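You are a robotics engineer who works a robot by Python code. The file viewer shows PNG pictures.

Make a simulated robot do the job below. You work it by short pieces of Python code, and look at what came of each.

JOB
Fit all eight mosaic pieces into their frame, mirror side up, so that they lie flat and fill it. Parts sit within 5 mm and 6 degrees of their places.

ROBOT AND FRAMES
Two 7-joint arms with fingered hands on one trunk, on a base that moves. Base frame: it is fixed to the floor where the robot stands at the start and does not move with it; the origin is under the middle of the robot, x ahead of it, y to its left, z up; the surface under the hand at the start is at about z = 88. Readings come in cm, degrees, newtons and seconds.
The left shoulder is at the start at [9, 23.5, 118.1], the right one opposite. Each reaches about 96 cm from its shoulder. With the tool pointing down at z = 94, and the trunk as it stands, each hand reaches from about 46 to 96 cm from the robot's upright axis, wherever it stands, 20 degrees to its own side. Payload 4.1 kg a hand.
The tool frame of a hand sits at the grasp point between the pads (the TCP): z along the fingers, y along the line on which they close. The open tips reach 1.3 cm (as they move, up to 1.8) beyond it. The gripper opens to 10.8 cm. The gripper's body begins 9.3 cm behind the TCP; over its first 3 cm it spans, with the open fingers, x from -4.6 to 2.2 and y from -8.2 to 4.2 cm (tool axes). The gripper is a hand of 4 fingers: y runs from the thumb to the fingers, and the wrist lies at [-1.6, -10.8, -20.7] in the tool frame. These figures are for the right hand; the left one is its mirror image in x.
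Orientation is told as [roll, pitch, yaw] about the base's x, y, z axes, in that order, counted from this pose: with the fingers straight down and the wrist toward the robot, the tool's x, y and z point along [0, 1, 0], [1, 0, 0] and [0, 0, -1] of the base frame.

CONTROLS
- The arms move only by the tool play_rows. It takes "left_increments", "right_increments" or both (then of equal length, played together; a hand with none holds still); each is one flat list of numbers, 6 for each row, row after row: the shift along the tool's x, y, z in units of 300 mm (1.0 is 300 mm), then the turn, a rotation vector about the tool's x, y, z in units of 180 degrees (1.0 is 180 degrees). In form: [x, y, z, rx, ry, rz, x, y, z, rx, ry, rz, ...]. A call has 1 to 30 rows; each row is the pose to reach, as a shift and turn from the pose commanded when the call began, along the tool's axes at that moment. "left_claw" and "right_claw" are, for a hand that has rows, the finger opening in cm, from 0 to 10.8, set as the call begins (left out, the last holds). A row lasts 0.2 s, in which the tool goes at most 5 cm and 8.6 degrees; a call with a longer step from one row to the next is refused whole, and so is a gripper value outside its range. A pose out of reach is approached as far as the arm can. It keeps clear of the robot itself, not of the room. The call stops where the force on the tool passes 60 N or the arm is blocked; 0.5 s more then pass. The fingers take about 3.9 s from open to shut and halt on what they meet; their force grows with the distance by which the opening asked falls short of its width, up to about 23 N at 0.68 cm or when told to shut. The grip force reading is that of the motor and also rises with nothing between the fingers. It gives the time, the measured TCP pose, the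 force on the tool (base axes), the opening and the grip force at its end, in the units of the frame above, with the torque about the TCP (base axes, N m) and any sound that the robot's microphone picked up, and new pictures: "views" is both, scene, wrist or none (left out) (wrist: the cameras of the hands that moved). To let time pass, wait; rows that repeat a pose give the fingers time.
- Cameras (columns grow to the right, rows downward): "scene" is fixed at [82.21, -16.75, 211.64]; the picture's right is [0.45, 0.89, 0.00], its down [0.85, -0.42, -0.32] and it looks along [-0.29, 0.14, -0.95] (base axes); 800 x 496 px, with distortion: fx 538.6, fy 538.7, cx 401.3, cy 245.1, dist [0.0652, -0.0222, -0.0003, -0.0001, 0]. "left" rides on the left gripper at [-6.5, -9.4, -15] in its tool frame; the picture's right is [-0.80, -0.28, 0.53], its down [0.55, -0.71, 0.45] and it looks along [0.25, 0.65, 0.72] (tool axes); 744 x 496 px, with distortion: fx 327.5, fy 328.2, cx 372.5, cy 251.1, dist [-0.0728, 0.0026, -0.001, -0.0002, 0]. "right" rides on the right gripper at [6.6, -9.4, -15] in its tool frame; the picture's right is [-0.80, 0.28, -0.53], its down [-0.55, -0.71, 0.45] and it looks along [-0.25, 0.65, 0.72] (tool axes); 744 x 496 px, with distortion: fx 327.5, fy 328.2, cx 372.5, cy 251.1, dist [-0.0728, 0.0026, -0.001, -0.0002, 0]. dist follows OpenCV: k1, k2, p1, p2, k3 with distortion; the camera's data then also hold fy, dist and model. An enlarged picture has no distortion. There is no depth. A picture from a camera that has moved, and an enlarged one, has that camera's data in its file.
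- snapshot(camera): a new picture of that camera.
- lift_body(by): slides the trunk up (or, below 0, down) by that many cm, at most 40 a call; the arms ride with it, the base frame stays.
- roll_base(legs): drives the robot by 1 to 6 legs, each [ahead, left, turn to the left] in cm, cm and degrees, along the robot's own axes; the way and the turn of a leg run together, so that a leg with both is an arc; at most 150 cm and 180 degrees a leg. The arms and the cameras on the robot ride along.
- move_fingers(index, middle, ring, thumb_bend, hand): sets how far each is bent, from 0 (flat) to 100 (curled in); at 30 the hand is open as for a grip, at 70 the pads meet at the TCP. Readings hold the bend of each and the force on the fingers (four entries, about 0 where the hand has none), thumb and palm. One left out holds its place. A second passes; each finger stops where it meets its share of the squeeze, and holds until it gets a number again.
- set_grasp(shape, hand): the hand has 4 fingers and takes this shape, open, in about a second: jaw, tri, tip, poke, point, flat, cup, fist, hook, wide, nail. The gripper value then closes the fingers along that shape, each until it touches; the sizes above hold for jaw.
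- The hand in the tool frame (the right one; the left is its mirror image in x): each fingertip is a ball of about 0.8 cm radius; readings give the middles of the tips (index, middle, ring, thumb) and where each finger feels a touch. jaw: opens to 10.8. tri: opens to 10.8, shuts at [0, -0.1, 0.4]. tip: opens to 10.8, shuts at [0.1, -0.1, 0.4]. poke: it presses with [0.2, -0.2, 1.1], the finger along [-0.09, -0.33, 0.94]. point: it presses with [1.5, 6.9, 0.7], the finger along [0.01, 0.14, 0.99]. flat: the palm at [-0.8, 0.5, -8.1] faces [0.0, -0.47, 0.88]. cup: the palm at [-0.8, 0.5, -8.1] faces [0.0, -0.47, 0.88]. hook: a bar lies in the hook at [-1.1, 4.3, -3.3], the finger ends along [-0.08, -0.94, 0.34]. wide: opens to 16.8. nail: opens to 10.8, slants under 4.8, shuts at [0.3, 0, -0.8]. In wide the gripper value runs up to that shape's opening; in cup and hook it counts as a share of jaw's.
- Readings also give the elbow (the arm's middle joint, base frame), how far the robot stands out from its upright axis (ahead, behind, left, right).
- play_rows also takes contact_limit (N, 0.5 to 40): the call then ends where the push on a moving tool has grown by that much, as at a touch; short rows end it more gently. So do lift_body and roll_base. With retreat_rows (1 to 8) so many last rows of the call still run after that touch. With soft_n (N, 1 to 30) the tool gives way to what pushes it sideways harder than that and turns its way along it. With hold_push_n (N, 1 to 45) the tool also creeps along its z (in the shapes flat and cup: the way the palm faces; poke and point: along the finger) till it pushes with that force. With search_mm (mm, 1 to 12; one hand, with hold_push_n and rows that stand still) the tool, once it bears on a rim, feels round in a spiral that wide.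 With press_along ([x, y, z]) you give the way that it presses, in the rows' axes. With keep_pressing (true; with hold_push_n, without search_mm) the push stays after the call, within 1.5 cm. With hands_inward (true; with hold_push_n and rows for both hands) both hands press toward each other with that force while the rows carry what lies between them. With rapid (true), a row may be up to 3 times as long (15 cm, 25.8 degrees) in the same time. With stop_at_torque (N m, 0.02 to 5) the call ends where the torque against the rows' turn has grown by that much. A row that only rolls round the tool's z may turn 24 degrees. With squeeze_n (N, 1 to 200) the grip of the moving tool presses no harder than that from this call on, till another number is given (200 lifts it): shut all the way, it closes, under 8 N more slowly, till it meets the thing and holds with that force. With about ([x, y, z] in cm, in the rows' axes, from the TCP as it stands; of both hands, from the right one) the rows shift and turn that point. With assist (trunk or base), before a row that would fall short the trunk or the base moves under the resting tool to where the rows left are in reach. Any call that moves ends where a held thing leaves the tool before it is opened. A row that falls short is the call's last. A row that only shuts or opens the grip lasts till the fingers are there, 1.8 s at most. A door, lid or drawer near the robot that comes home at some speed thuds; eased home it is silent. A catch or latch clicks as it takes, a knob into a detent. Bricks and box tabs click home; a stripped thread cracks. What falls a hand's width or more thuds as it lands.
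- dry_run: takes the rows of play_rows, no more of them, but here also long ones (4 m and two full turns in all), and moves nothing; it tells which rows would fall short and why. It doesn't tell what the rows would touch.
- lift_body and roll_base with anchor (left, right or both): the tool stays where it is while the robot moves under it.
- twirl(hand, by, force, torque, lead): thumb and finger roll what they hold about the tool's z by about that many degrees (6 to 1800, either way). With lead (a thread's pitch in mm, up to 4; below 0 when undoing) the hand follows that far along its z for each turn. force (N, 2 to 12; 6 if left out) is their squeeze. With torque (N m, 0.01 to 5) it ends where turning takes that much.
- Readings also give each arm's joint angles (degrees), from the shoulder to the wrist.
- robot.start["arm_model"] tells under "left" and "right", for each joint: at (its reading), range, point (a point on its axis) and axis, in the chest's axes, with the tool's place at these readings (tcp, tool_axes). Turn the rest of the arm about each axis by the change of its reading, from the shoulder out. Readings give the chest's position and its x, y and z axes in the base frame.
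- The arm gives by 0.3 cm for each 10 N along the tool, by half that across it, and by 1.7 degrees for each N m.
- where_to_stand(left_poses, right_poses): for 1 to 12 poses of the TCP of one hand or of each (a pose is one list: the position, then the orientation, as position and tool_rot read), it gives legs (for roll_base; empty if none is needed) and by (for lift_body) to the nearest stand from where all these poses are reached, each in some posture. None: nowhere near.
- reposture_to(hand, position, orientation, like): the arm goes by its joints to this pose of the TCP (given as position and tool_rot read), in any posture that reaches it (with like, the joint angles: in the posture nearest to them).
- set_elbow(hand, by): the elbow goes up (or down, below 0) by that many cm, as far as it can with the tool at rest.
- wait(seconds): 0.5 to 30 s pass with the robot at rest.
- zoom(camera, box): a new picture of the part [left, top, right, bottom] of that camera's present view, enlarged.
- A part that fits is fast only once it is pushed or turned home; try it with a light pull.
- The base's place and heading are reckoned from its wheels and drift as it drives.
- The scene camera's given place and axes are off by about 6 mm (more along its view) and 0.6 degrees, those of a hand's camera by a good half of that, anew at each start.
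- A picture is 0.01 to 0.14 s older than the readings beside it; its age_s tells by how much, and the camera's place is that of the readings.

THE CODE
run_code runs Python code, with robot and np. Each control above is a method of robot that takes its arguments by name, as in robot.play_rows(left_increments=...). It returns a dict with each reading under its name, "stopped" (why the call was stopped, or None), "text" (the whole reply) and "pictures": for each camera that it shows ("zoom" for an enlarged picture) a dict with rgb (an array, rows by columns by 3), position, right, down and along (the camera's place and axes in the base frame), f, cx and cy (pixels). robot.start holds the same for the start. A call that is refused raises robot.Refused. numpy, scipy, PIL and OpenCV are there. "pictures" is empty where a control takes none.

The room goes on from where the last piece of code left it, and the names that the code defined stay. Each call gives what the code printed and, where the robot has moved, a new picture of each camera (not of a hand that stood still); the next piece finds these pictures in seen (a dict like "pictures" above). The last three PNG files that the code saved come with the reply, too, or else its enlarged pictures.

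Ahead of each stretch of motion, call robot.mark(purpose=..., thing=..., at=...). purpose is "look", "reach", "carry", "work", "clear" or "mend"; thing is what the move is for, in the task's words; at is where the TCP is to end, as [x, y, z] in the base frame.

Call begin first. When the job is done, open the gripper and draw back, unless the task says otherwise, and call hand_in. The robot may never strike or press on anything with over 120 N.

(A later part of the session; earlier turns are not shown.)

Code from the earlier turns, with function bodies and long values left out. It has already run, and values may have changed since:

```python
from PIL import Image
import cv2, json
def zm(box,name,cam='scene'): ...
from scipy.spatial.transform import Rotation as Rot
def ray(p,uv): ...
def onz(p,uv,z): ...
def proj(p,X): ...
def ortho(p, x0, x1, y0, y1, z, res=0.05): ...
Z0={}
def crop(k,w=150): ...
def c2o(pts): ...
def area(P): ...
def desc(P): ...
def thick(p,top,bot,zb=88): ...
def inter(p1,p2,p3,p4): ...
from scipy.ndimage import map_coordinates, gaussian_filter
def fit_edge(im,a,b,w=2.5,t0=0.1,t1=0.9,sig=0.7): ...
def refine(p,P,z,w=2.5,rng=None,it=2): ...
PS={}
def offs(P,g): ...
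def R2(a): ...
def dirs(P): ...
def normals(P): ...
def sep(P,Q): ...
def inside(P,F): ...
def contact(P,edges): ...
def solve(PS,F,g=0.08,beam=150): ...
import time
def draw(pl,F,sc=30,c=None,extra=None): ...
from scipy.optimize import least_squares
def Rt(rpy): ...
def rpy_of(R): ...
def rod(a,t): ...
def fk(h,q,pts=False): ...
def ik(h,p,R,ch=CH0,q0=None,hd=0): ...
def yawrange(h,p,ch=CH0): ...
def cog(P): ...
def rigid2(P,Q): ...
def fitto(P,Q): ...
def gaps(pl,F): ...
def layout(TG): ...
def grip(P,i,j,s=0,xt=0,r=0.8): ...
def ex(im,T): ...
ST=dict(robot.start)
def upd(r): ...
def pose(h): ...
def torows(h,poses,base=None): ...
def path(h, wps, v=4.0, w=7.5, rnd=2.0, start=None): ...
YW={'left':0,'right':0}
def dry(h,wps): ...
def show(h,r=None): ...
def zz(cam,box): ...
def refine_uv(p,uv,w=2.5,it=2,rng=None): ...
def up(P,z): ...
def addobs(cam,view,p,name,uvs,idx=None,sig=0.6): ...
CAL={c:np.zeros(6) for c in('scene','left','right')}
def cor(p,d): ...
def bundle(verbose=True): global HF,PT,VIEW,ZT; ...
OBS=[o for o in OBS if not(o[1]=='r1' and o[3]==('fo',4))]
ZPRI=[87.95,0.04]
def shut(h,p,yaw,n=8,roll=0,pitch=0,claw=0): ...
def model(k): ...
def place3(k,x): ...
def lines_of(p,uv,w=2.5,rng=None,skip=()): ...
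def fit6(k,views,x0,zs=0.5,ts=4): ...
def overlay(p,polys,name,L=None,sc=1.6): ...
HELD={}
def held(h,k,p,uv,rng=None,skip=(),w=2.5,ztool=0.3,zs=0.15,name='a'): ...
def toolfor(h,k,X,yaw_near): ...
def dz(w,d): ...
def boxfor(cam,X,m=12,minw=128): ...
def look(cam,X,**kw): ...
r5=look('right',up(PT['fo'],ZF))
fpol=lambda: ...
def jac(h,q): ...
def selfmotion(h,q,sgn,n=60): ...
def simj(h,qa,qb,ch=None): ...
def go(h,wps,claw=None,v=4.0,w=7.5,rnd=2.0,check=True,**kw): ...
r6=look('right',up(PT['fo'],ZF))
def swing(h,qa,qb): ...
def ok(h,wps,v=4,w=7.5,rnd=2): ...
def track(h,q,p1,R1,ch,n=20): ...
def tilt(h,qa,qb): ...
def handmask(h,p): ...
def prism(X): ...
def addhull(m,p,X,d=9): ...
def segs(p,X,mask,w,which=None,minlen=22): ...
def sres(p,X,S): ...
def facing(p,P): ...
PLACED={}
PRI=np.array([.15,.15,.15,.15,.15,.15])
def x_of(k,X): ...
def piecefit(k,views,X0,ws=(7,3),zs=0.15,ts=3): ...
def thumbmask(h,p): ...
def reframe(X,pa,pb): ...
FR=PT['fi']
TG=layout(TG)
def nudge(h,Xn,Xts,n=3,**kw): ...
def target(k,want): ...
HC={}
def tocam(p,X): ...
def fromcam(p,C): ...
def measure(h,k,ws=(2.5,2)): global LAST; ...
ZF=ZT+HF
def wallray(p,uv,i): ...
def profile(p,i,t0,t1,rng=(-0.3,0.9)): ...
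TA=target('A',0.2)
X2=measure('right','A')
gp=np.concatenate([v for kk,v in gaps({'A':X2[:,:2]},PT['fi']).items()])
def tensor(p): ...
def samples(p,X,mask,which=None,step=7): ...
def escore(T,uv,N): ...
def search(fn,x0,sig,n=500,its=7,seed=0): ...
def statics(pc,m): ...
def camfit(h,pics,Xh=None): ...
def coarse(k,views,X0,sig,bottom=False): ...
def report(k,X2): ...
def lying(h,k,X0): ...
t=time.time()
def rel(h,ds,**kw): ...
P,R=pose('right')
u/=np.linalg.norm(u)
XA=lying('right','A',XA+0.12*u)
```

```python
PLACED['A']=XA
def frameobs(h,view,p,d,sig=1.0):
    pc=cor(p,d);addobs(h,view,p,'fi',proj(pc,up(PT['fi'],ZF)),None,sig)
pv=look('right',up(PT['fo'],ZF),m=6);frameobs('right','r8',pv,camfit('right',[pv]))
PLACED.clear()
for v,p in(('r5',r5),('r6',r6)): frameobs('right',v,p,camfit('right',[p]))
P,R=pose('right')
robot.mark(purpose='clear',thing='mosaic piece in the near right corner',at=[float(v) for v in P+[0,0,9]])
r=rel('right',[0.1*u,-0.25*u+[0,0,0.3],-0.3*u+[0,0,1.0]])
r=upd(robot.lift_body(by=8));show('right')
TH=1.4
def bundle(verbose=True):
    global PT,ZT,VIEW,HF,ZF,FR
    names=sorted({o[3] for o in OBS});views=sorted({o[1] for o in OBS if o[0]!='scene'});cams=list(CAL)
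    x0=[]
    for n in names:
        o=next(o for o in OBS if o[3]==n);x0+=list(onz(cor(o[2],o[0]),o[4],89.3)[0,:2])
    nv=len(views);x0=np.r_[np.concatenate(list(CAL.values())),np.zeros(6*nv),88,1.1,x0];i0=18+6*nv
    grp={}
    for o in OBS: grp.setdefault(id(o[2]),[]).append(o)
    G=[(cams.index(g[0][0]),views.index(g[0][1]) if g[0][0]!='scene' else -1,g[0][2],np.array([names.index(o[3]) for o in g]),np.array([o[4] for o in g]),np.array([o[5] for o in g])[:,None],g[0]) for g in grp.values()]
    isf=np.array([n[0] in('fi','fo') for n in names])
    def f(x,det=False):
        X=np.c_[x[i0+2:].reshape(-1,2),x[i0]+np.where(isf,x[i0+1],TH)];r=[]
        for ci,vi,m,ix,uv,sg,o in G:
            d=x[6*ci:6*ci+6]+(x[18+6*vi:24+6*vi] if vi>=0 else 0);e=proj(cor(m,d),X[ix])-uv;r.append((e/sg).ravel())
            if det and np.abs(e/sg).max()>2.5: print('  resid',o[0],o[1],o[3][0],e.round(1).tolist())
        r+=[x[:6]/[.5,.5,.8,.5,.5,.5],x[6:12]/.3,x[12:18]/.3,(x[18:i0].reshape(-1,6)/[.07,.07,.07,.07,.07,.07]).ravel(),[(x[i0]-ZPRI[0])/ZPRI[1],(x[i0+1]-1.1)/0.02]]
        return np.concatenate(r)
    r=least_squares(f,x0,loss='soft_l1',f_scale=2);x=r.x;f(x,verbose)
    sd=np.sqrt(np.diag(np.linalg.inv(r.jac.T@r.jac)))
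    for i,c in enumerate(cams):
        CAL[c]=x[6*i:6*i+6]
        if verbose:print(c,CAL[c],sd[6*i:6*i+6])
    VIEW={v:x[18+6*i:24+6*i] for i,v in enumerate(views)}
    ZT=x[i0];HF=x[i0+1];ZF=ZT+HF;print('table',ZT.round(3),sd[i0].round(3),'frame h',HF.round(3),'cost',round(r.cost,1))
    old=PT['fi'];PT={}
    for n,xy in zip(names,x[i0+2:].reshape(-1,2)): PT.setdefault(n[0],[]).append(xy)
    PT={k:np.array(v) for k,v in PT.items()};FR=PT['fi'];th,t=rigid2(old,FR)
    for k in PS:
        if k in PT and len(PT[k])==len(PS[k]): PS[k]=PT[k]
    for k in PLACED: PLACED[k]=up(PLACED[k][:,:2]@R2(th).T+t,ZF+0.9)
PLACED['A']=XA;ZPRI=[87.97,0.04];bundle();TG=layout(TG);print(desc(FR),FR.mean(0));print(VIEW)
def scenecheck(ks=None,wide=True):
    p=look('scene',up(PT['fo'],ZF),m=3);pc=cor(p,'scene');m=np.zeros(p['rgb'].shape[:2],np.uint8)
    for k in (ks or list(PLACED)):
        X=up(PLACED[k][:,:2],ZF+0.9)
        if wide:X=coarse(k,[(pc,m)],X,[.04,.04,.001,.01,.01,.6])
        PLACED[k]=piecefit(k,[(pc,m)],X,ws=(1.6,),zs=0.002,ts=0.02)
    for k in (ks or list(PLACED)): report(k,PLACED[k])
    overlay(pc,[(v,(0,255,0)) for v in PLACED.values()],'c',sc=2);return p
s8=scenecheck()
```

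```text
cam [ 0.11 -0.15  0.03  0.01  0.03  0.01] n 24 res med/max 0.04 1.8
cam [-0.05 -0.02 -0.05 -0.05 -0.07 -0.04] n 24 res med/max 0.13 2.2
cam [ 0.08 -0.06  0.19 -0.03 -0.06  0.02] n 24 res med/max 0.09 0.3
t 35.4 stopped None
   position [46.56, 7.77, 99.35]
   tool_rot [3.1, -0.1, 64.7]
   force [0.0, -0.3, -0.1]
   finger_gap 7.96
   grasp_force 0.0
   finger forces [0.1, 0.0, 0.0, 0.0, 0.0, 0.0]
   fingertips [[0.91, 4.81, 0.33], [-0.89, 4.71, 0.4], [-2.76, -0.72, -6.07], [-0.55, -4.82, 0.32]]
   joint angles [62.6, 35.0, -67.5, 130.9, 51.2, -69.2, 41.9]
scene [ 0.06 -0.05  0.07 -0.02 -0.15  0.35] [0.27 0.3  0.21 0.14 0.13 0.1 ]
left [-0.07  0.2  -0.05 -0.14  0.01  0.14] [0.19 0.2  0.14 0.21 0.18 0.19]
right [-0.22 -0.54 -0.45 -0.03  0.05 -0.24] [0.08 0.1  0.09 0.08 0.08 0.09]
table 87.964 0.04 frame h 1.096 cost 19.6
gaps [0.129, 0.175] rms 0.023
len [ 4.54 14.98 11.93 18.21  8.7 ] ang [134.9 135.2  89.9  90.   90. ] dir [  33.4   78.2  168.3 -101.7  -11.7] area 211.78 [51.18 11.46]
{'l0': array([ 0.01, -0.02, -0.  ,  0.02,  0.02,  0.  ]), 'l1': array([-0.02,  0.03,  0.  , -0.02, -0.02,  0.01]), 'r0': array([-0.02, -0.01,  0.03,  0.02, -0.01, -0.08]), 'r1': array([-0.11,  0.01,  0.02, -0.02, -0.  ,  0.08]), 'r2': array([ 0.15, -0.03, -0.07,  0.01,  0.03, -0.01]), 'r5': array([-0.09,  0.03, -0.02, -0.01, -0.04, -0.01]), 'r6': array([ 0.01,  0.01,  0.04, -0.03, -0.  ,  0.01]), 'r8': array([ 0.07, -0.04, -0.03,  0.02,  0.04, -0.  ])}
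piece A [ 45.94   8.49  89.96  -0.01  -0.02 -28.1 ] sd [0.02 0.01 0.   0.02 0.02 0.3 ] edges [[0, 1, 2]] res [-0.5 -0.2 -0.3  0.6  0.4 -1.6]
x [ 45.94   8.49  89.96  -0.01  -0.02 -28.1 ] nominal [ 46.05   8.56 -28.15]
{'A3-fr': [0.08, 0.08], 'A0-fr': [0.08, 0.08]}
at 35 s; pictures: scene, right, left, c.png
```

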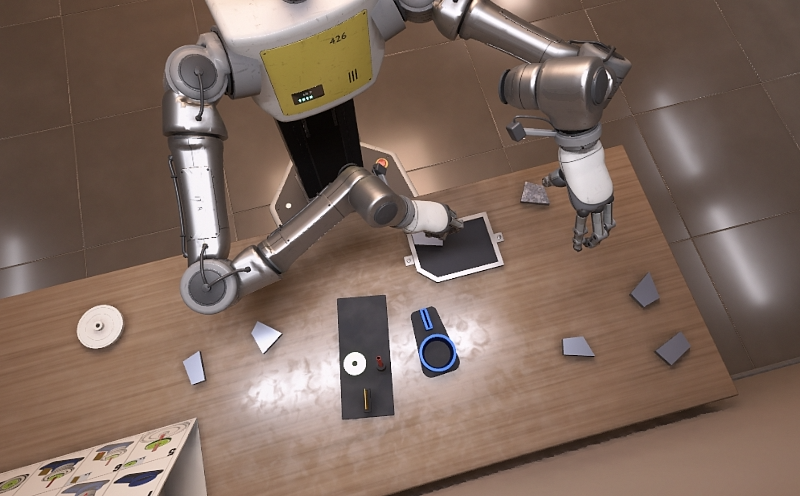

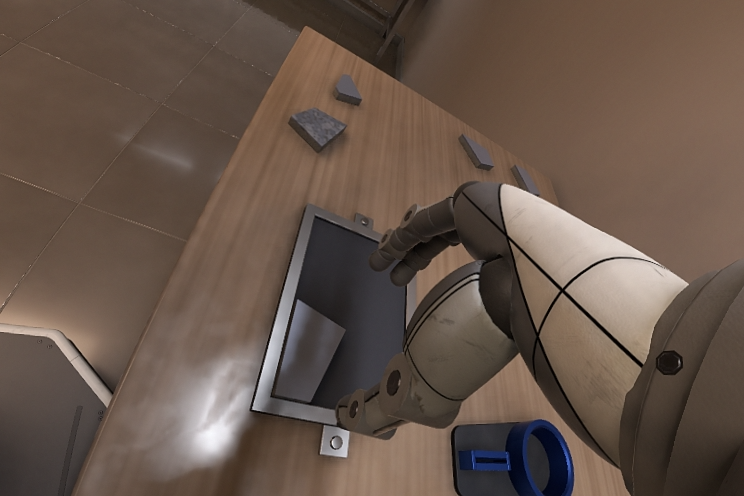

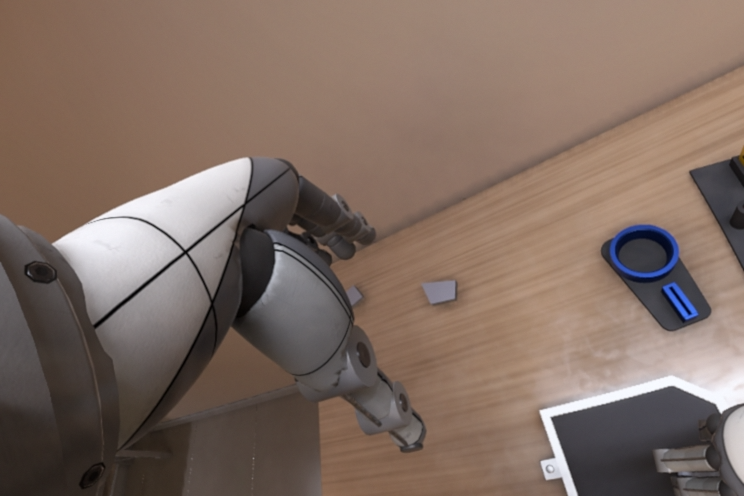

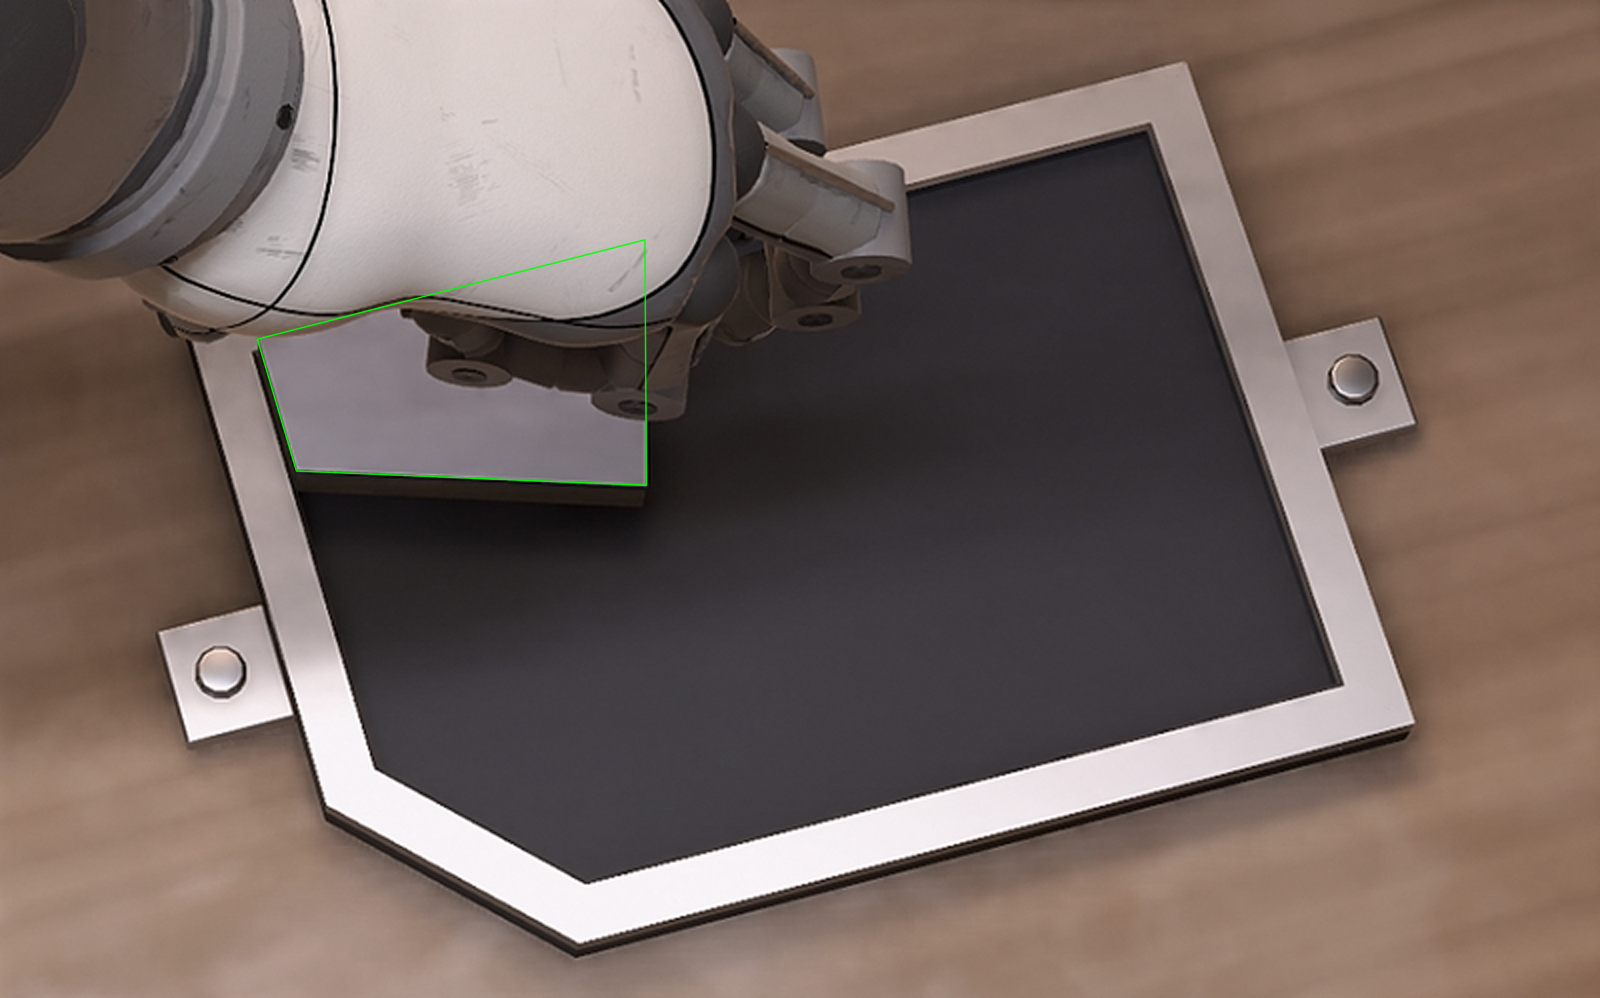

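```python
def lying(h,k,X0):
    PLACED.pop(k,None);X0=up(X0[:,:2],ZF+0.9)
    p1=look(h,prism(X0),m=28);p2=look(h,up(PT['fo'],ZF),m=6);d=camfit(h,[p1,p2],np.vstack([X0,X0-[0,0,0.7]]));pc=cor(p1,d);V=[(pc,thumbmask(h,p1))]
    X=coarse(k,V,X0,[.12,.12,.03,.5,.5,1.5]);X=piecefit(k,V,X,ws=(2.5,2),zs=0.2,ts=4);report(k,X)
    overlay(pc,[(X,(0,255,0))]+fpol()+[(v,(255,0,255)) for v in PLACED.values()],'c');return X
pv=look('right',up(PT['fo'],ZF),m=6);frameobs('right','r9',pv,camfit('right',[pv]))
r9d=zm([262,68,396,158],'a','right')
sD=zz('scene',[490,150,620,232]);Image.fromarray(cv2.resize(sD['rgb'][120:420,130:430],None,fx=3,fy=3,interpolation=cv2.INTER_CUBIC)).save('b.png')
l2=zm([520,355,730,496],'c','left')
```

```text
cam [-0.02  0.12 -0.07 -0.03  0.06  0.08] n 26 res med/max 0.12 2.7
at 35 s; pictures: a.png, b.png, c.png
```

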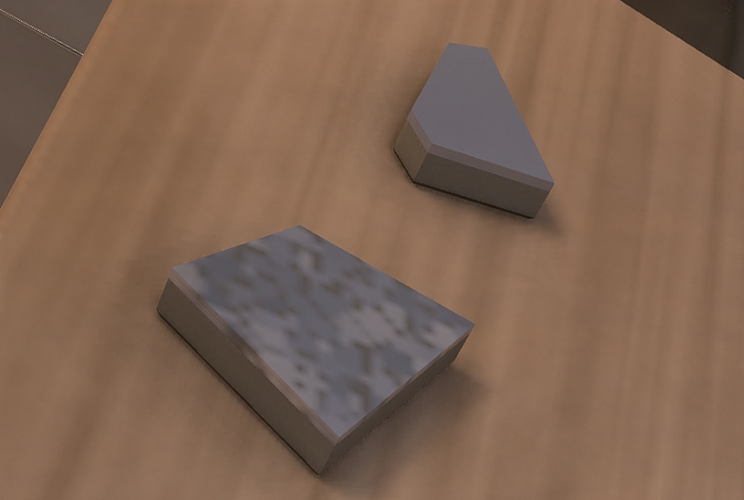

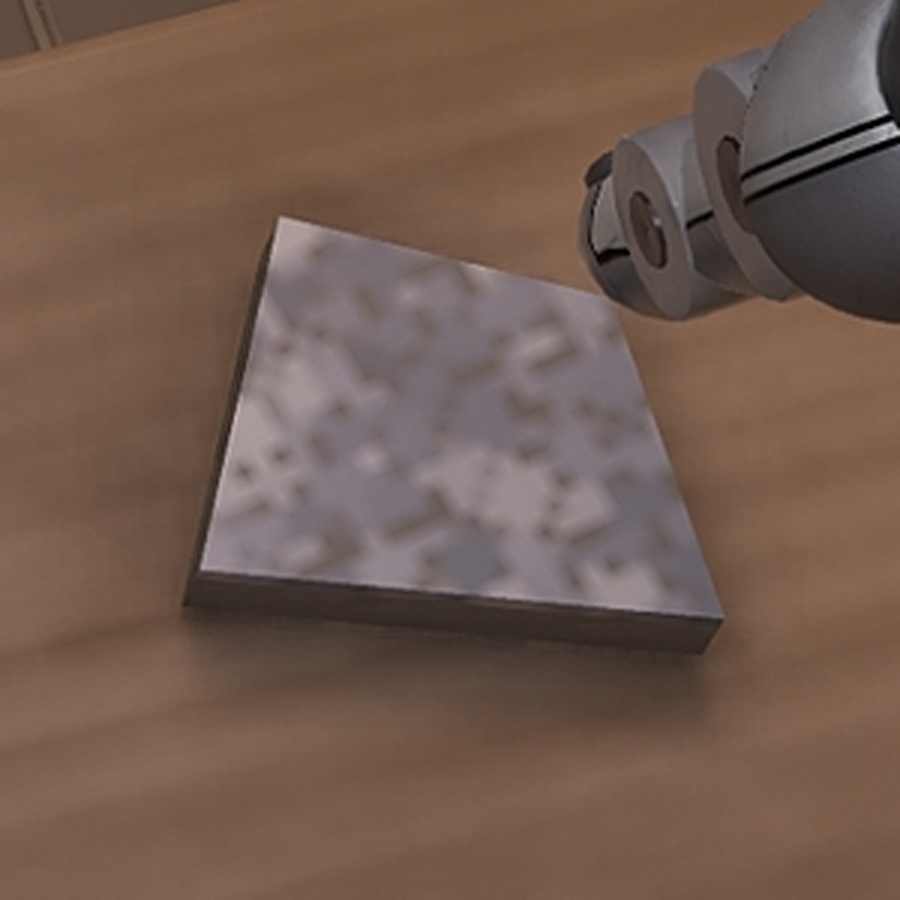

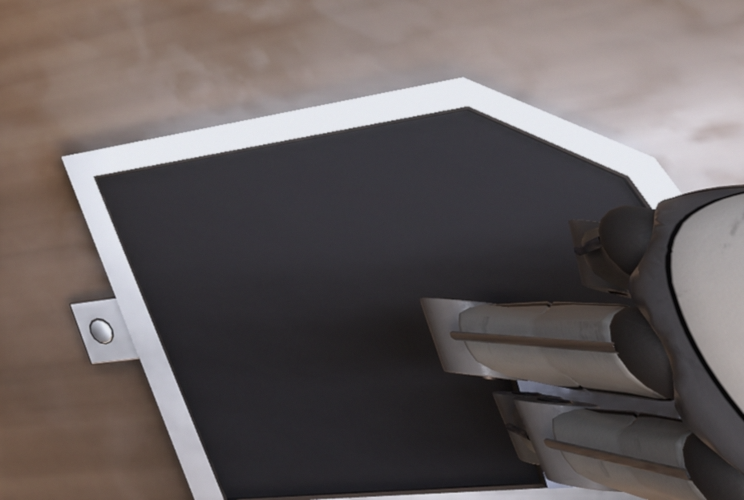

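```python
addobs('scene','s',sD,'D',refine_uv(sD,(np.array([(201,569),(724,618),(610,298),(279,215)])+.5)/3-.5+[130,120],w=1.6))
addobs('right','r9',r9d,'D',[(338,437),(474,324),(301,225),(173,267)],None,1.5)
addobs('right','r9',r9d,'E',refine_uv(r9d,[(553,183),(487,47),(448,43),(412,110),(431,145)]),None,1)
addobs('scene','s',Z0['E'],'E',c2o([(459,245),(397,207)]),[1,2],1)
addobs('left','l2',l2,'fi',[(627,175),(469,106),(93,176)],[0,1,2],1);addobs('left','l2',l2,'fo',[(464,77),(61,156)],[1,2],1)
bundle();TG=layout(TG);print(desc(PS['D']));print(desc(PS['E']))
def predict(h,wps,**kw):
    q=np.array(ST[h+'_joint angles'],float);A=np.array(ST['chest axes']).T;ch=np.array(ST['chest position']);zs=[];Q=[]
    for p,R in path(h,wps,**kw):
        q=track(h,q,A.T@(p-ch),A.T@R,np.zeros(3),n=3);zs.append(A@fk(h,q,True)[2][3]+ch);Q.append(q)
    zs=np.array(zs);Q=np.array(Q);print('end q',q.round(0),'min',Q.min(0).round(0),'max',Q.max(0).round(0),'elbow end',zs[-1].round(0),'lowest',zs[zs[:,2].argmin()].round(0))
def smid(P,i): y=normals(P)[i];return ((P[i]+P[(i+1)%len(P)])/2-cog(P))@np.array([-y[1],y[0]])
sB=smid(PS['B'],1);g=grip(PS['B'],1,3,sB,-0.5);print(sB,g)
wp=[[50,-20,100,30],[*g[0],96,g[1]],[*g[0],92.5,g[1]]];predict('right',wp);print(ok('right',wp))
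gt=grip(TG['B'],1,3,sB,-0.5)
wp2=wp+[[*g[0],89.6,g[1]],[*g[0],95,g[1]],[52,-20,96,35],[*gt[0],94,gt[1]],[*gt[0],90.5,gt[1]]];predict('right',wp2);print(ok('right',wp2))
```

```text
scene [ 0.06 -0.09 -0.08 -0.03 -0.13  0.35] [0.26 0.29 0.19 0.13 0.12 0.08]
left [-0.13  0.21 -0.05 -0.14 -0.01  0.2 ] [0.18 0.2  0.14 0.2  0.17 0.17]
right [-0.22 -0.56 -0.49 -0.02  0.05 -0.22] [0.08 0.1  0.08 0.08 0.07 0.08]
table 87.963 0.04 frame h 1.1 cost 23.7
gaps [0.126, 0.182] rms 0.004
len [7.05 4.85 4.58 5.44] ang [ 80.2  70.7 119.   90.1] dir [  57.3  166.6 -132.5  -42.6] area 28.60
len [5.54 1.43 4.41 1.27 3.96] ang [ 81.5  82.6 134.8 134.7 106.4] dir [ 109.2 -153.4 -108.2  -62.9   10.6] area 15.99
0.1324287124874076 (array([ 49.8 , -51.81]), np.float64(-7.6549467610632815), np.float64(6.061113593854902), [array([ 53.73, -51.38]), array([ 53.47, -53.27]), array([ 45.94, -51.8 ])])
end q [ 10. 101. -47. 122.  30. -32.  78.] min [ 10.  37. -67. 122.  30. -71.  43.] max [ 62. 104. -46. 144.  51. -32.  78.] elbow end [ 11. -62. 130.] lowest [ 42. -38. 113.]
(18, 'OK')
end q [ 55.  33. -73. 122.  39. -64.  38.] min [ 10.  33. -73. 122.  29. -71.  38.] max [ 62. 104. -46. 144.  51. -32.  78.] elbow end [ 40. -37. 108.] lowest [ 40. -37. 108.]
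(17, 'OK')
at 35 s; pictures: scene
```

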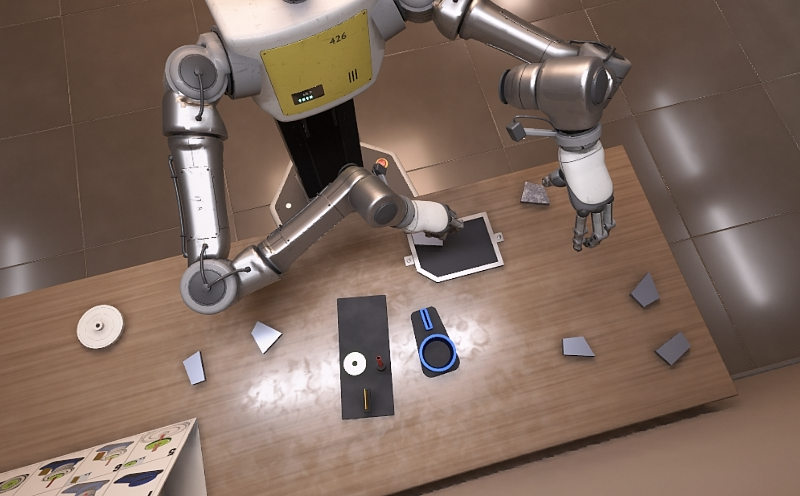

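```python
robot.mark(purpose='reach',thing='mosaic piece for the middle of the right wall',at=[float(g[0][0]),float(g[0][1]),89.6])
wp=[[52,-25,97,42],[*g[0],95,g[1]],[*g[0],92,g[1]]];predict('right',wp)
r=go('right',wp,claw=7.9);show('right');print(ST['right_elbow'])
def ontable(h,k,name='a'):
    X0=up(PS[k],ZT+TH);p=look(h,prism(X0),m=24);pc=cor(p,h);V=[(pc,thumbmask(h,p))]
    X=coarse(k,V,X0,[.12,.12,.07,.1,.1,.4],bottom=True);X=piecefit(k,V,X,ws=(2.5,2),zs=0.15,ts=0.2)
    overlay(pc,[(X,(0,255,0))],name);print('seen - model',X.mean(0)-X0.mean(0));return X,p
MOUNT={'right':np.array([6.62,-9.37,-15.04]),'left':np.array([-6.52,-9.4,-15.0])}
def campose(h,p):
    P,R=pose(h);return np.array(p['position'])-R@MOUNT[h],R
XB,pB=ontable('right','B');Pc,R=campose('right',pB);print(Pc,pose('right')[0]);print((XB-Pc)@R)
```

```text
end q [  9. 100. -47. 122.  30. -32.  78.] min [  9.  37. -67. 122.  30. -69.  33.] max [ 62. 103. -47. 139.  55. -32.  78.] elbow end [ 11. -62. 129.] lowest [ 42. -38. 113.]
t 40.2 stopped None
   position [50.01, -51.9, 91.84]
   tool_rot [0.1, 0.2, -7.5]
   force [0.7, 0.7, -0.7]
   finger_gap 7.89
   grasp_force 0.1
   finger forces [0.0, 0.0, 0.0, 0.0, 0.0, 0.0]
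   fingertips [[0.91, 4.81, 0.33], [-0.89, 4.71, 0.4], [-2.76, -0.72, -6.07], [-0.43, -4.72, 0.24]]
   joint angles [7.9, 99.4, -44.8, 122.0, 30.8, -33.4, 76.8]
[10.56, -61.99, 128.73]
piece B [ 49.62 -52.03  89.4    0.17   0.23  -0.04] sd [0.02 0.02 0.04 0.18 0.18 0.13] edges [[0, 1, 2, 3]] res [-0.   0.   0.2 -0.2  0.  -0.  -0.2  0.2]
seen - model [ 0.   -0.11  0.03]
[ 49.97 -51.87  91.82] [ 50.01 -51.9   91.84]
[[-2.32 -2.63  2.42]
 [-1.5   2.88  2.42]
 [ 1.34  2.89  2.42]
 [ 1.52 -3.76  2.41]]
at 40 s; pictures: scene, right, a.png
```

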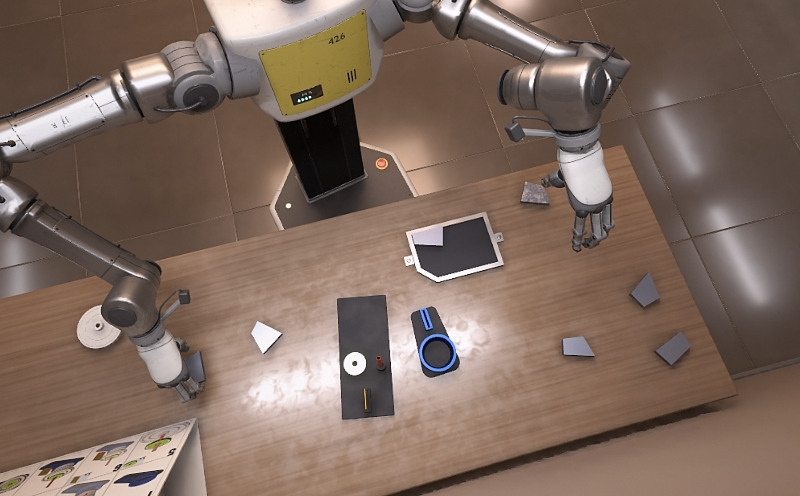

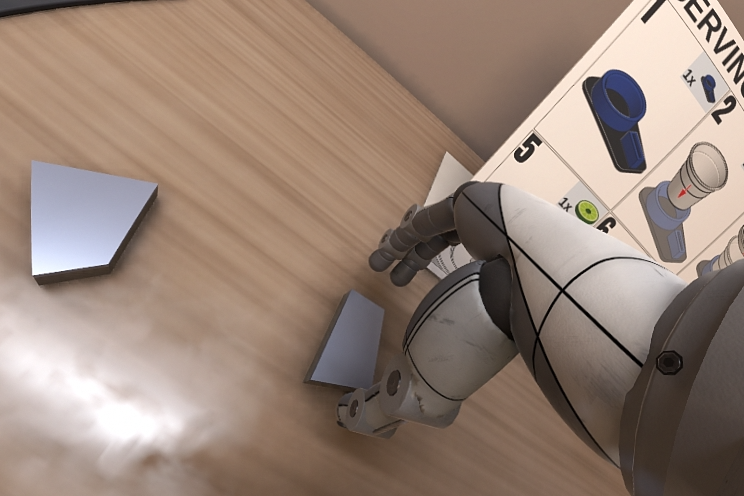

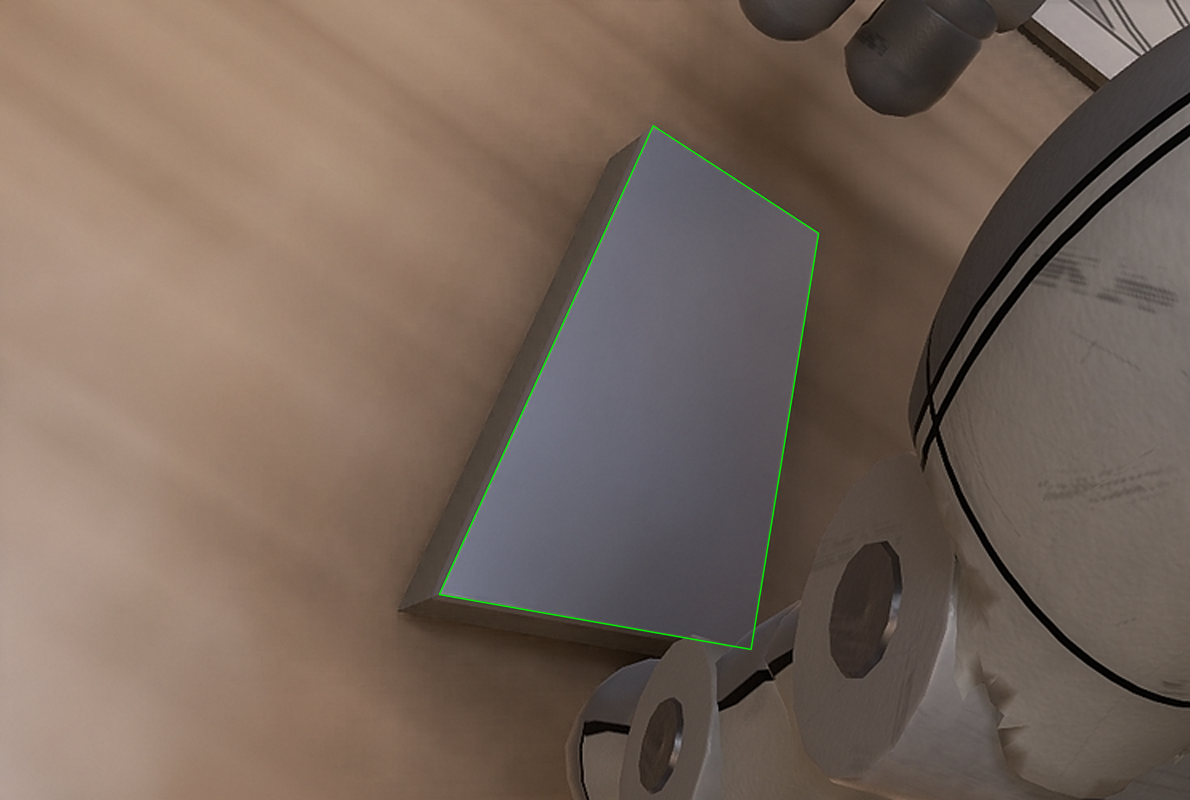

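```python
pC=look('right',prism(up(PS['C'],ZT+TH)),m=14)
addobs('right','r10',pC,'C',refine_uv(pC,proj(cor(pC,'right'),up(PS['C'],ZT+TH)+[0,-0.11,0.03]),w=4));addobs('right','r10',pB,'B',proj(cor(pB,'right'),XB))
s9=scenecheck()
def descend(h,k,X,p,i,j,s,xt,ztop=0.2,dy=0.1,dyaw=0):
    Pc,R=campose(h,p);g=grip(X[:,:2],i,j,s,xt);yaw=g[1]+dyaw;yaw+=360*np.round((YW[h]-yaw)/360);R1=Rt([0,0,yaw]);P1=np.r_[g[0],X[:,2].mean()+ztop]+dy*R1[:,1]
    print('move',P1-Pc);ps=[(Pc+(P1-Pc)*[a,a,b],R1) for a,b in((0.6,0.15),(1,0.45),(1,0.75),(1,0.93),(1,1))]
    YW[h]=yaw;return upd(robot.play_rows(**{h+'_increments':torows(h,ps,(Pc,R))}))
def close(h,n=8):
    r=upd(robot.play_rows(**{h+'_increments':[0.0]*6,h+'_claw':0.0},squeeze_n=n));return r
def inhand(h,k,X0,sig=(.15,.15,.07,1.5,1.5,2.5),name='a'):
    p=look(h,prism(X0),m=28);pc=cor(p,h);V=[(pc,thumbmask(h,p))]
    X=coarse(k,V,X0,sig,bottom=True);X=piecefit(k,V,X,ws=(3,2),zs=0.3,ts=4);Pc,R=campose(h,p)
    HELD[k]=(X-Pc)@R;HC[k]=tocam(pc,X);print(HELD[k]);overlay(pc,[(X,(0,255,0)),(prism(X)[len(X):],(255,0,0))],name);return X
r=descend('right','B',XB,pB,1,3,sB,-0.45);show('right')
XB,pB=ontable('right','B');Pc,R=campose('right',pB);print((XB-Pc)@R)
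if 0.02<((XB-Pc)@R)[:,2].mean()<0.34:
    r=close('right');show('right');X=inhand('right','B',XB,name='b')
```

```text
piece A [ 45.95   8.56  89.97   0.05  -0.08 -28.49] sd [0.01 0.01 0.   0.02 0.02 0.18] edges [[0, 1, 2, 3]] res [ 0.1  0.1  0.  -0.1 -0.2  0.3  0.1 -0.1]
x [ 45.95   8.56  89.97   0.05  -0.08 -28.49] nominal [ 46.05   8.63 -28.15]
{'A3-fr': [0.12, 0.07], 'A0-fr': [0.11, 0.09]}
move [-0.07 -0.06 -2.22]
t 41.6 stopped None
   position [49.97, -51.86, 89.53]
   tool_rot [-0.1, -0.2, -7.5]
   force [0.4, 0.2, -0.1]
   finger_gap 7.89
   grasp_force 0.2
   finger forces [0.0, 0.0, 0.0, 0.0, 0.1, 0.0]
   fingertips [[0.91, 4.81, 0.33], [-0.89, 4.71, 0.4], [-2.76, -0.72, -6.07], [-0.43, -4.72, 0.24]]
   joint angles [7.6, 96.6, -46.6, 120.1, 26.1, -33.1, 78.7]
piece B [ 49.8  -52.    89.44   0.2    0.12  -0.01] sd [0.02 0.02 0.04 0.18 0.18 0.13] edges [[0, 1, 2, 3]] res [-0.1  0.1  0.1 -0.2  0.  -0.  -0.1  0.1]
seen - model [ 0.19 -0.08  0.08]
[[-2.23 -2.51  0.31]
 [-1.41  3.    0.34]
 [ 1.43  3.01  0.32]
 [ 1.61 -3.64  0.28]]
t 43.3 stopped None
   position [49.97, -51.87, 89.53]
   tool_rot [-0.1, -0.2, -7.5]
   force [0.9, 0.1, -0.3]
   finger_gap 5.63
   grasp_force 7.8
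   finger forces [4.1, 3.9, 0.1, 0.1, 7.8, 0.0]
   fingertips [[0.95, 3.63, 0.5], [-0.93, 3.67, 0.36], [-2.64, -0.76, -6.51], [-0.39, -3.76, 0.27]]
   joint angles [7.5, 96.6, -46.5, 120.1, 26.1, -33.0, 78.7]
   right_touch: [[0.91, 2.97, 0.44], [-0.94, 3.03, 0.44], -, [-0.21, -3.14, 0.35]]
piece B [ 49.9  -52.01  89.35  -0.64  -0.21  -0.41] sd [0.04 0.04 0.09 0.55 0.5  0.19] edges [[0, 1, 2, 3]] res [-0.1 -0.1  0.2 -0.2 -0.1 -0.  -0.3  0.3]
[[-2.2  -2.43  0.39]
 [-1.42  3.09  0.38]
 [ 1.42  3.11  0.41]
 [ 1.65 -3.53  0.42]]
at 43 s; pictures: scene, right, c.png, a.png, b.png
```

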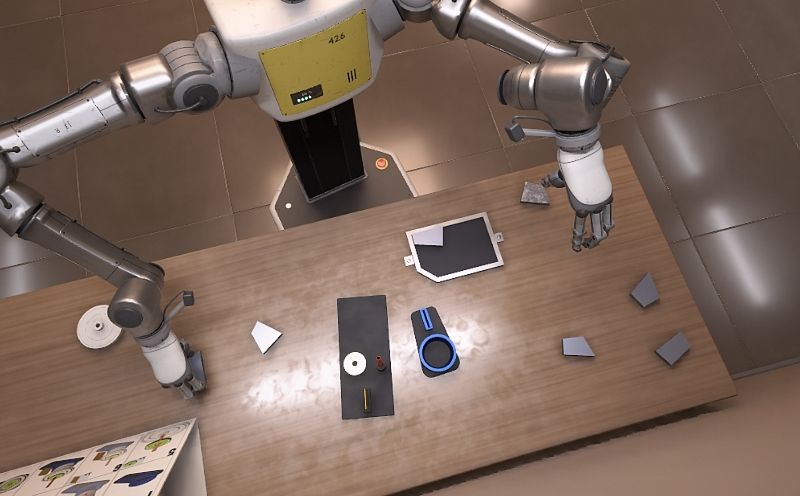

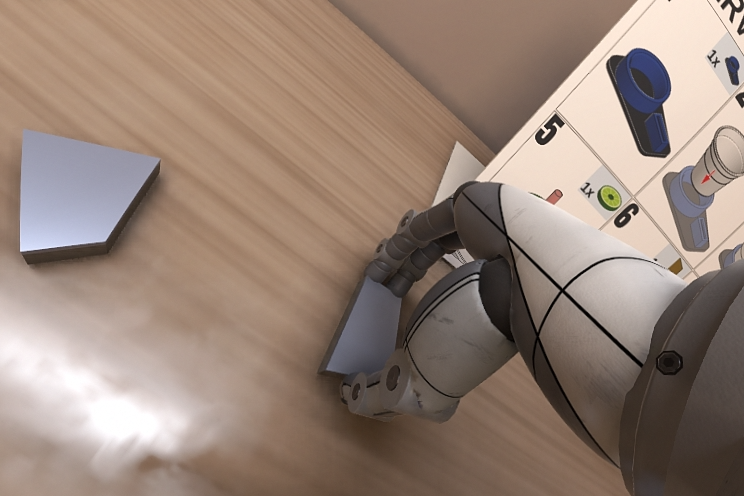

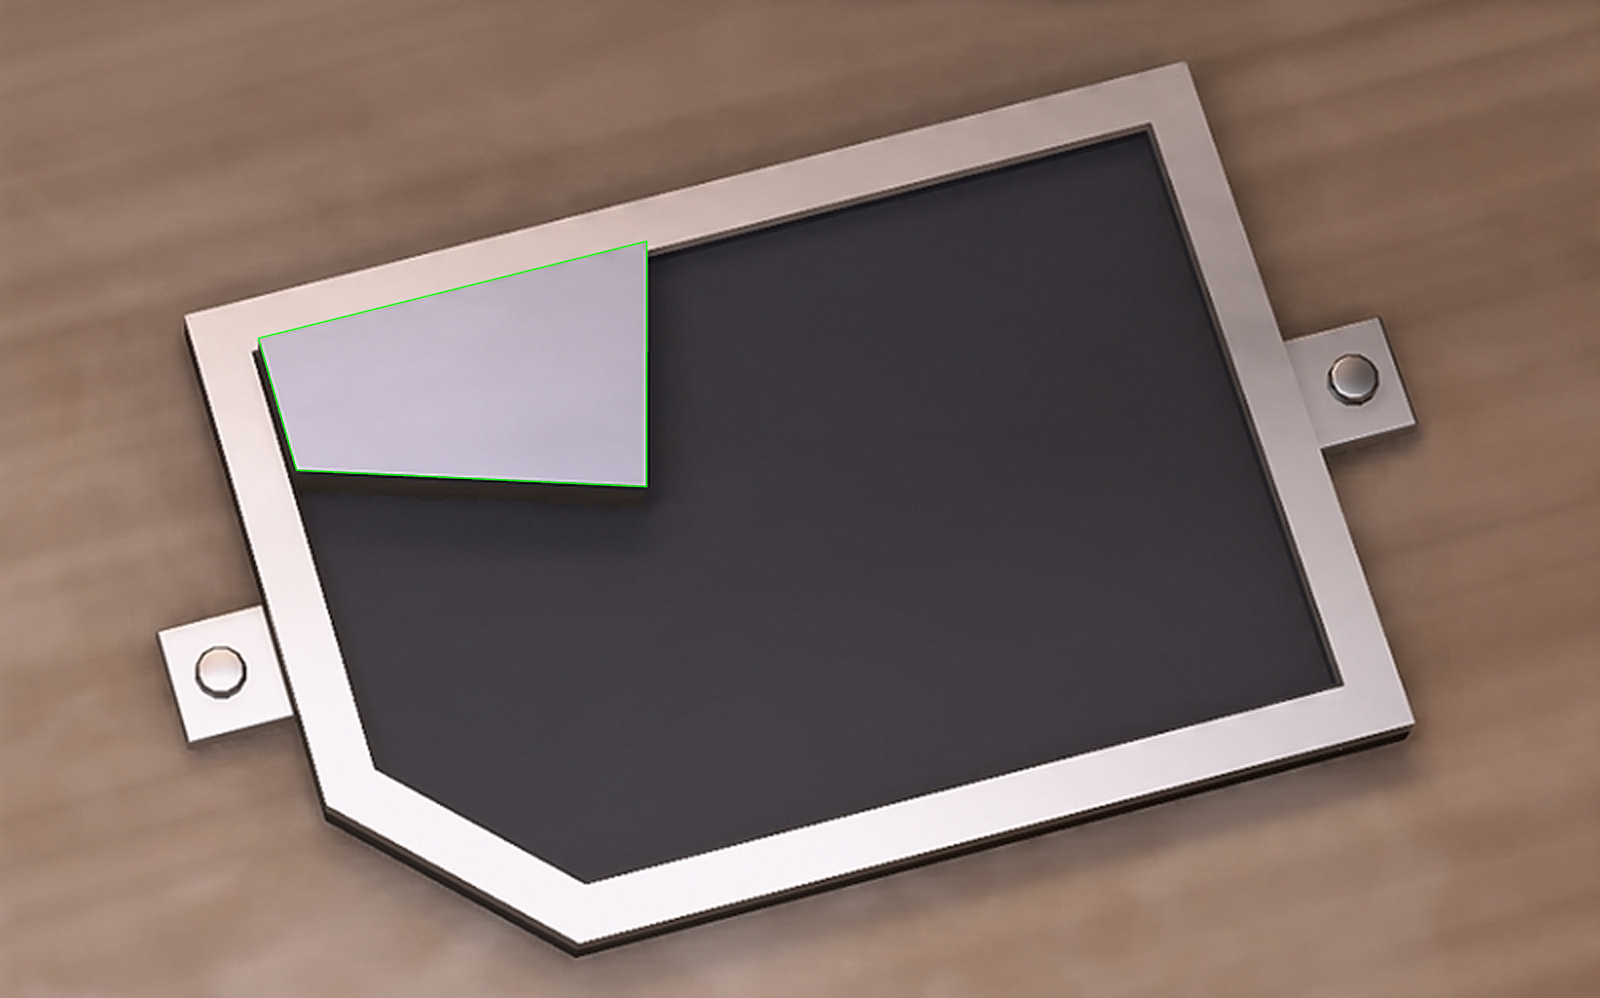

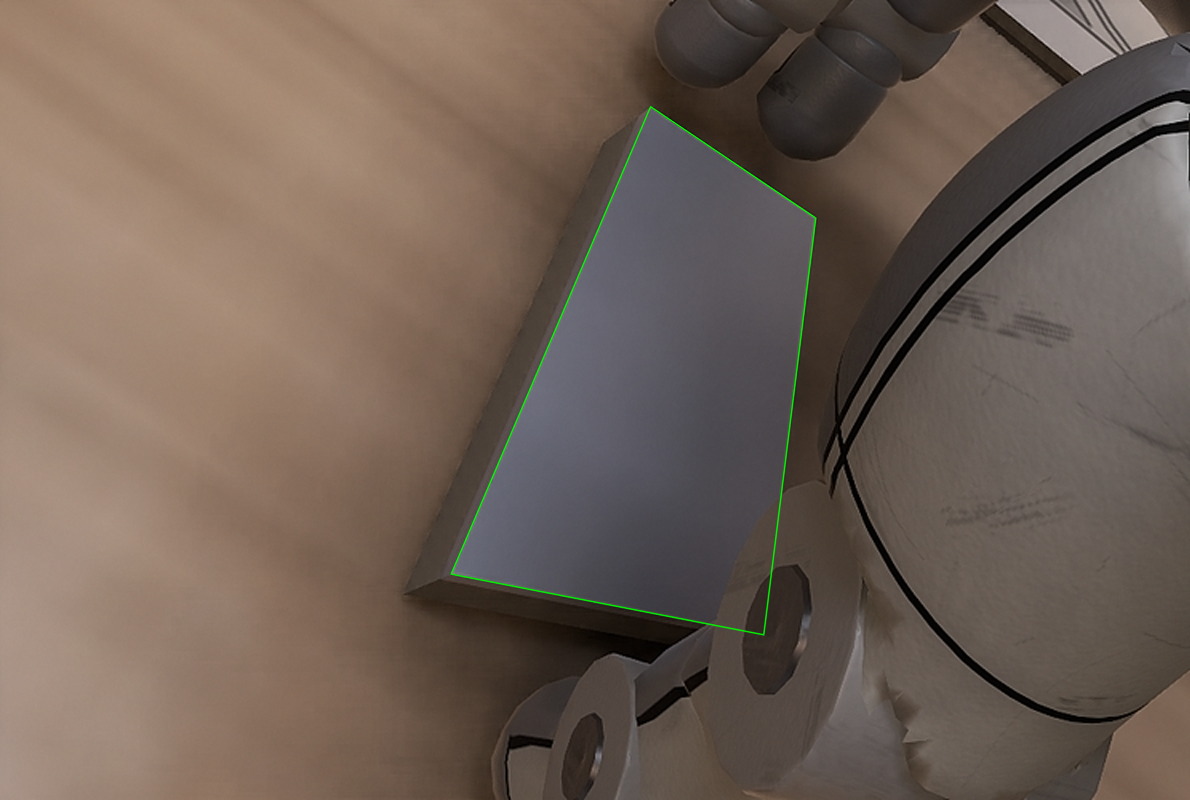

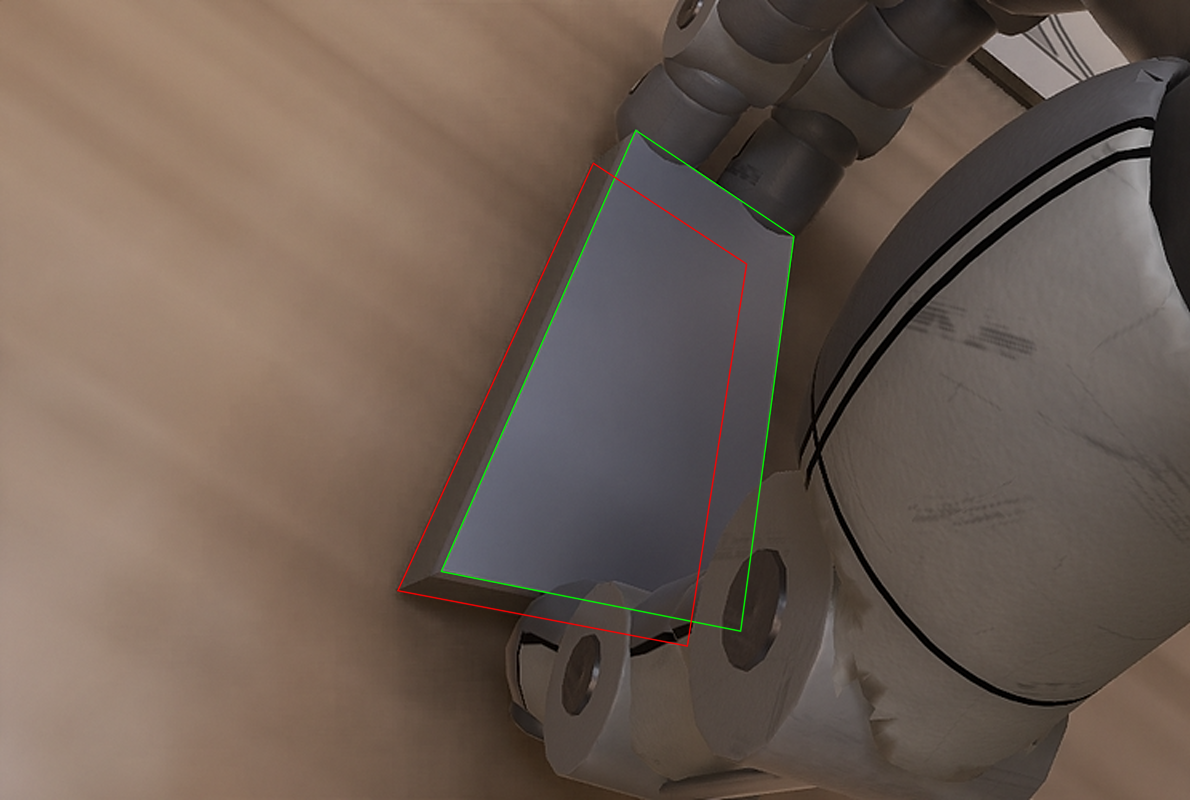

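```python
def piecefit(k,views,X0,ws=(7,3),zs=0.15,ts=3,z0=None,quiet=False):
    x0=x_of(k,X0);x=x0.copy();z0=x0[2] if z0 is None else z0
    for w_ in ws:
        it=[(p,segs(p,place3(k,x),m,w_)) for p,m in views]
        f=lambda x:np.concatenate([sres(p,place3(k,x),S)/0.6 for p,S in it]+[[(x[2]-z0)/zs],(x[3:5]-x0[3:5])/ts,(x[:2]-x0[:2])/1.0])
        r=least_squares(f,x,loss='soft_l1',f_scale=2);x=r.x
    if not quiet: print('piece',k,x,'sd',np.sqrt(np.diag(np.linalg.pinv(r.jac.T@r.jac))),'edges',[[int(s[0]) for s in S] for p,S in it],'res',(r.fun[:-5]*0.6).round(1))
    return place3(k,x)
def inhand(h,k,X0=None,sig=(.15,.15,.04,1.5,1.5,2.5),name='a',zs=0.04):
    P,R=pose(h);p=look(h,prism(X0 if X0 is not None else HELD[k]@R.T+P),m=28);pc=cor(p,h);V=[(pc,thumbmask(h,p))]
    if X0 is None: X0=fromcam(pc,HC[k])
    X=coarse(k,V,X0,sig,bottom=True);X=piecefit(k,V,X,ws=(3,2),zs=zs,ts=4,z0=x_of(k,X0)[2]);Pc,R=campose(h,p);print('slip',np.abs(X-X0).max(0))
    HELD[k]=(X-Pc)@R;HC[k]=tocam(pc,X);print(HELD[k].round(2).tolist())
    if name: overlay(pc,[(X,(0,255,0)),(prism(X)[len(X):],(255,0,0))],name)
    return X,p
def measure(h,k,sig=(.05,.05,.02,1,1,1)):
    global LAST
    X,p1=inhand(h,k,None,sig,None);p2=look(h,up(PT['fo'],ZF),m=6);d=camfit(h,[p1,p2],prism(X));X2=reframe(X,cor(p1,h),cor(p1,d))
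    pol=[(X2,(0,255,0))]+fpol()+[(v,(255,0,255)) for v in PLACED.values()]
    overlay(cor(p1,d),pol,'a');LAST=(p1,p2,d);report(k,X2);return X2
X,_=inhand('right','B',XB,name=None)
TB=target('B',{'fr':0.16,'A':0.08})
w=toolfor('right','B',up(TB+[0.6,0.1],ZF+1.4+0.5),62);print(w)
robot.mark(purpose='carry',thing='mosaic piece for the middle of the right wall',at=[float(w[0]-0.6),float(w[1]),90.4])
P,R=pose('right');wp=[[*P[:2],95,YW['right']],[52,-25,96,38],dz(w,4),w];predict('right',wp)
r=go('right',wp);show('right');print(ST['right_elbow'])
X2=measure('right','B',(.1,.1,.04,1.5,1.5,1.5))
```

```text
piece B [ 49.86 -51.97  89.42  -0.38   0.13  -0.5 ] sd [0.02 0.02 0.04 0.46 0.32 0.15] edges [[0, 1, 2, 3]] res [-0.3 -0.1  0.5 -0.5 -0.3 -0.1 -0.2  0.2]
slip [0.08 0.05 0.04]
[[-2.17, -2.47, 0.31], [-1.39, 3.05, 0.34], [1.45, 3.08, 0.35], [1.68, -3.57, 0.32]]
target shift [-0.11 -0.01 -0.3 ] res [ 0. -0.  0. -0.]
[49.87  7.11 91.29 62.35  0.29 -0.28]
end q [ 55.  32. -72. 121.  41. -64.  37.] min [  9.  32. -72. 121.  29. -67.  37.] max [ 57. 101. -47. 137.  49. -34.  77.] elbow end [ 40. -37. 108.] lowest [ 40. -37. 108.]
t 48.4 stopped None
   position [49.98, 7.19, 91.67]
   tool_rot [0.5, -0.3, 62.0]
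   force [-0.8, 0.2, 0.0]
   finger_gap 5.56
   grasp_force 8.0
   finger forces [3.8, 4.1, 0.0, 0.1, 7.6, 0.0]
   fingertips [[1.02, 3.52, 0.39], [-0.89, 3.61, 0.5], [-2.73, -0.37, -7.12], [-0.39, -3.76, 0.27]]
   joint angles [55.0, 32.8, -71.0, 122.6, 41.0, -65.2, 37.0]
   right_touch: [[0.98, 2.97, 0.51], [-0.89, 2.97, 0.58], -, [-0.21, -3.07, 0.35]]
[40.29, -36.92, 107.89]
piece B [50.04  6.96 91.37  0.55  0.62 69.17] sd [0.02 0.01 0.04 0.33 0.4  0.15] edges [[0, 1, 2, 3]] res [-0.1  0.   0.1 -0.1 -0.1 -0.  -0.   0. ]
slip [0.04 0.02 0.04]
[[-2.17, -2.49, 0.33], [-1.39, 3.02, 0.34], [1.45, 3.04, 0.32], [1.67, -3.6, 0.31]]
cam [-0.05  0.03 -0.03 -0.08  0.02 -0.03] n 48 res med/max 0.21 2.5
x [50.    6.9  91.35  0.47  0.6  69.14] nominal [49.37  6.86 69.65]
{'A1-B': [0.69, 0.71], 'B3-fr': [0.36, 0.34]}
at 48 s; pictures: scene, right, a.png
```

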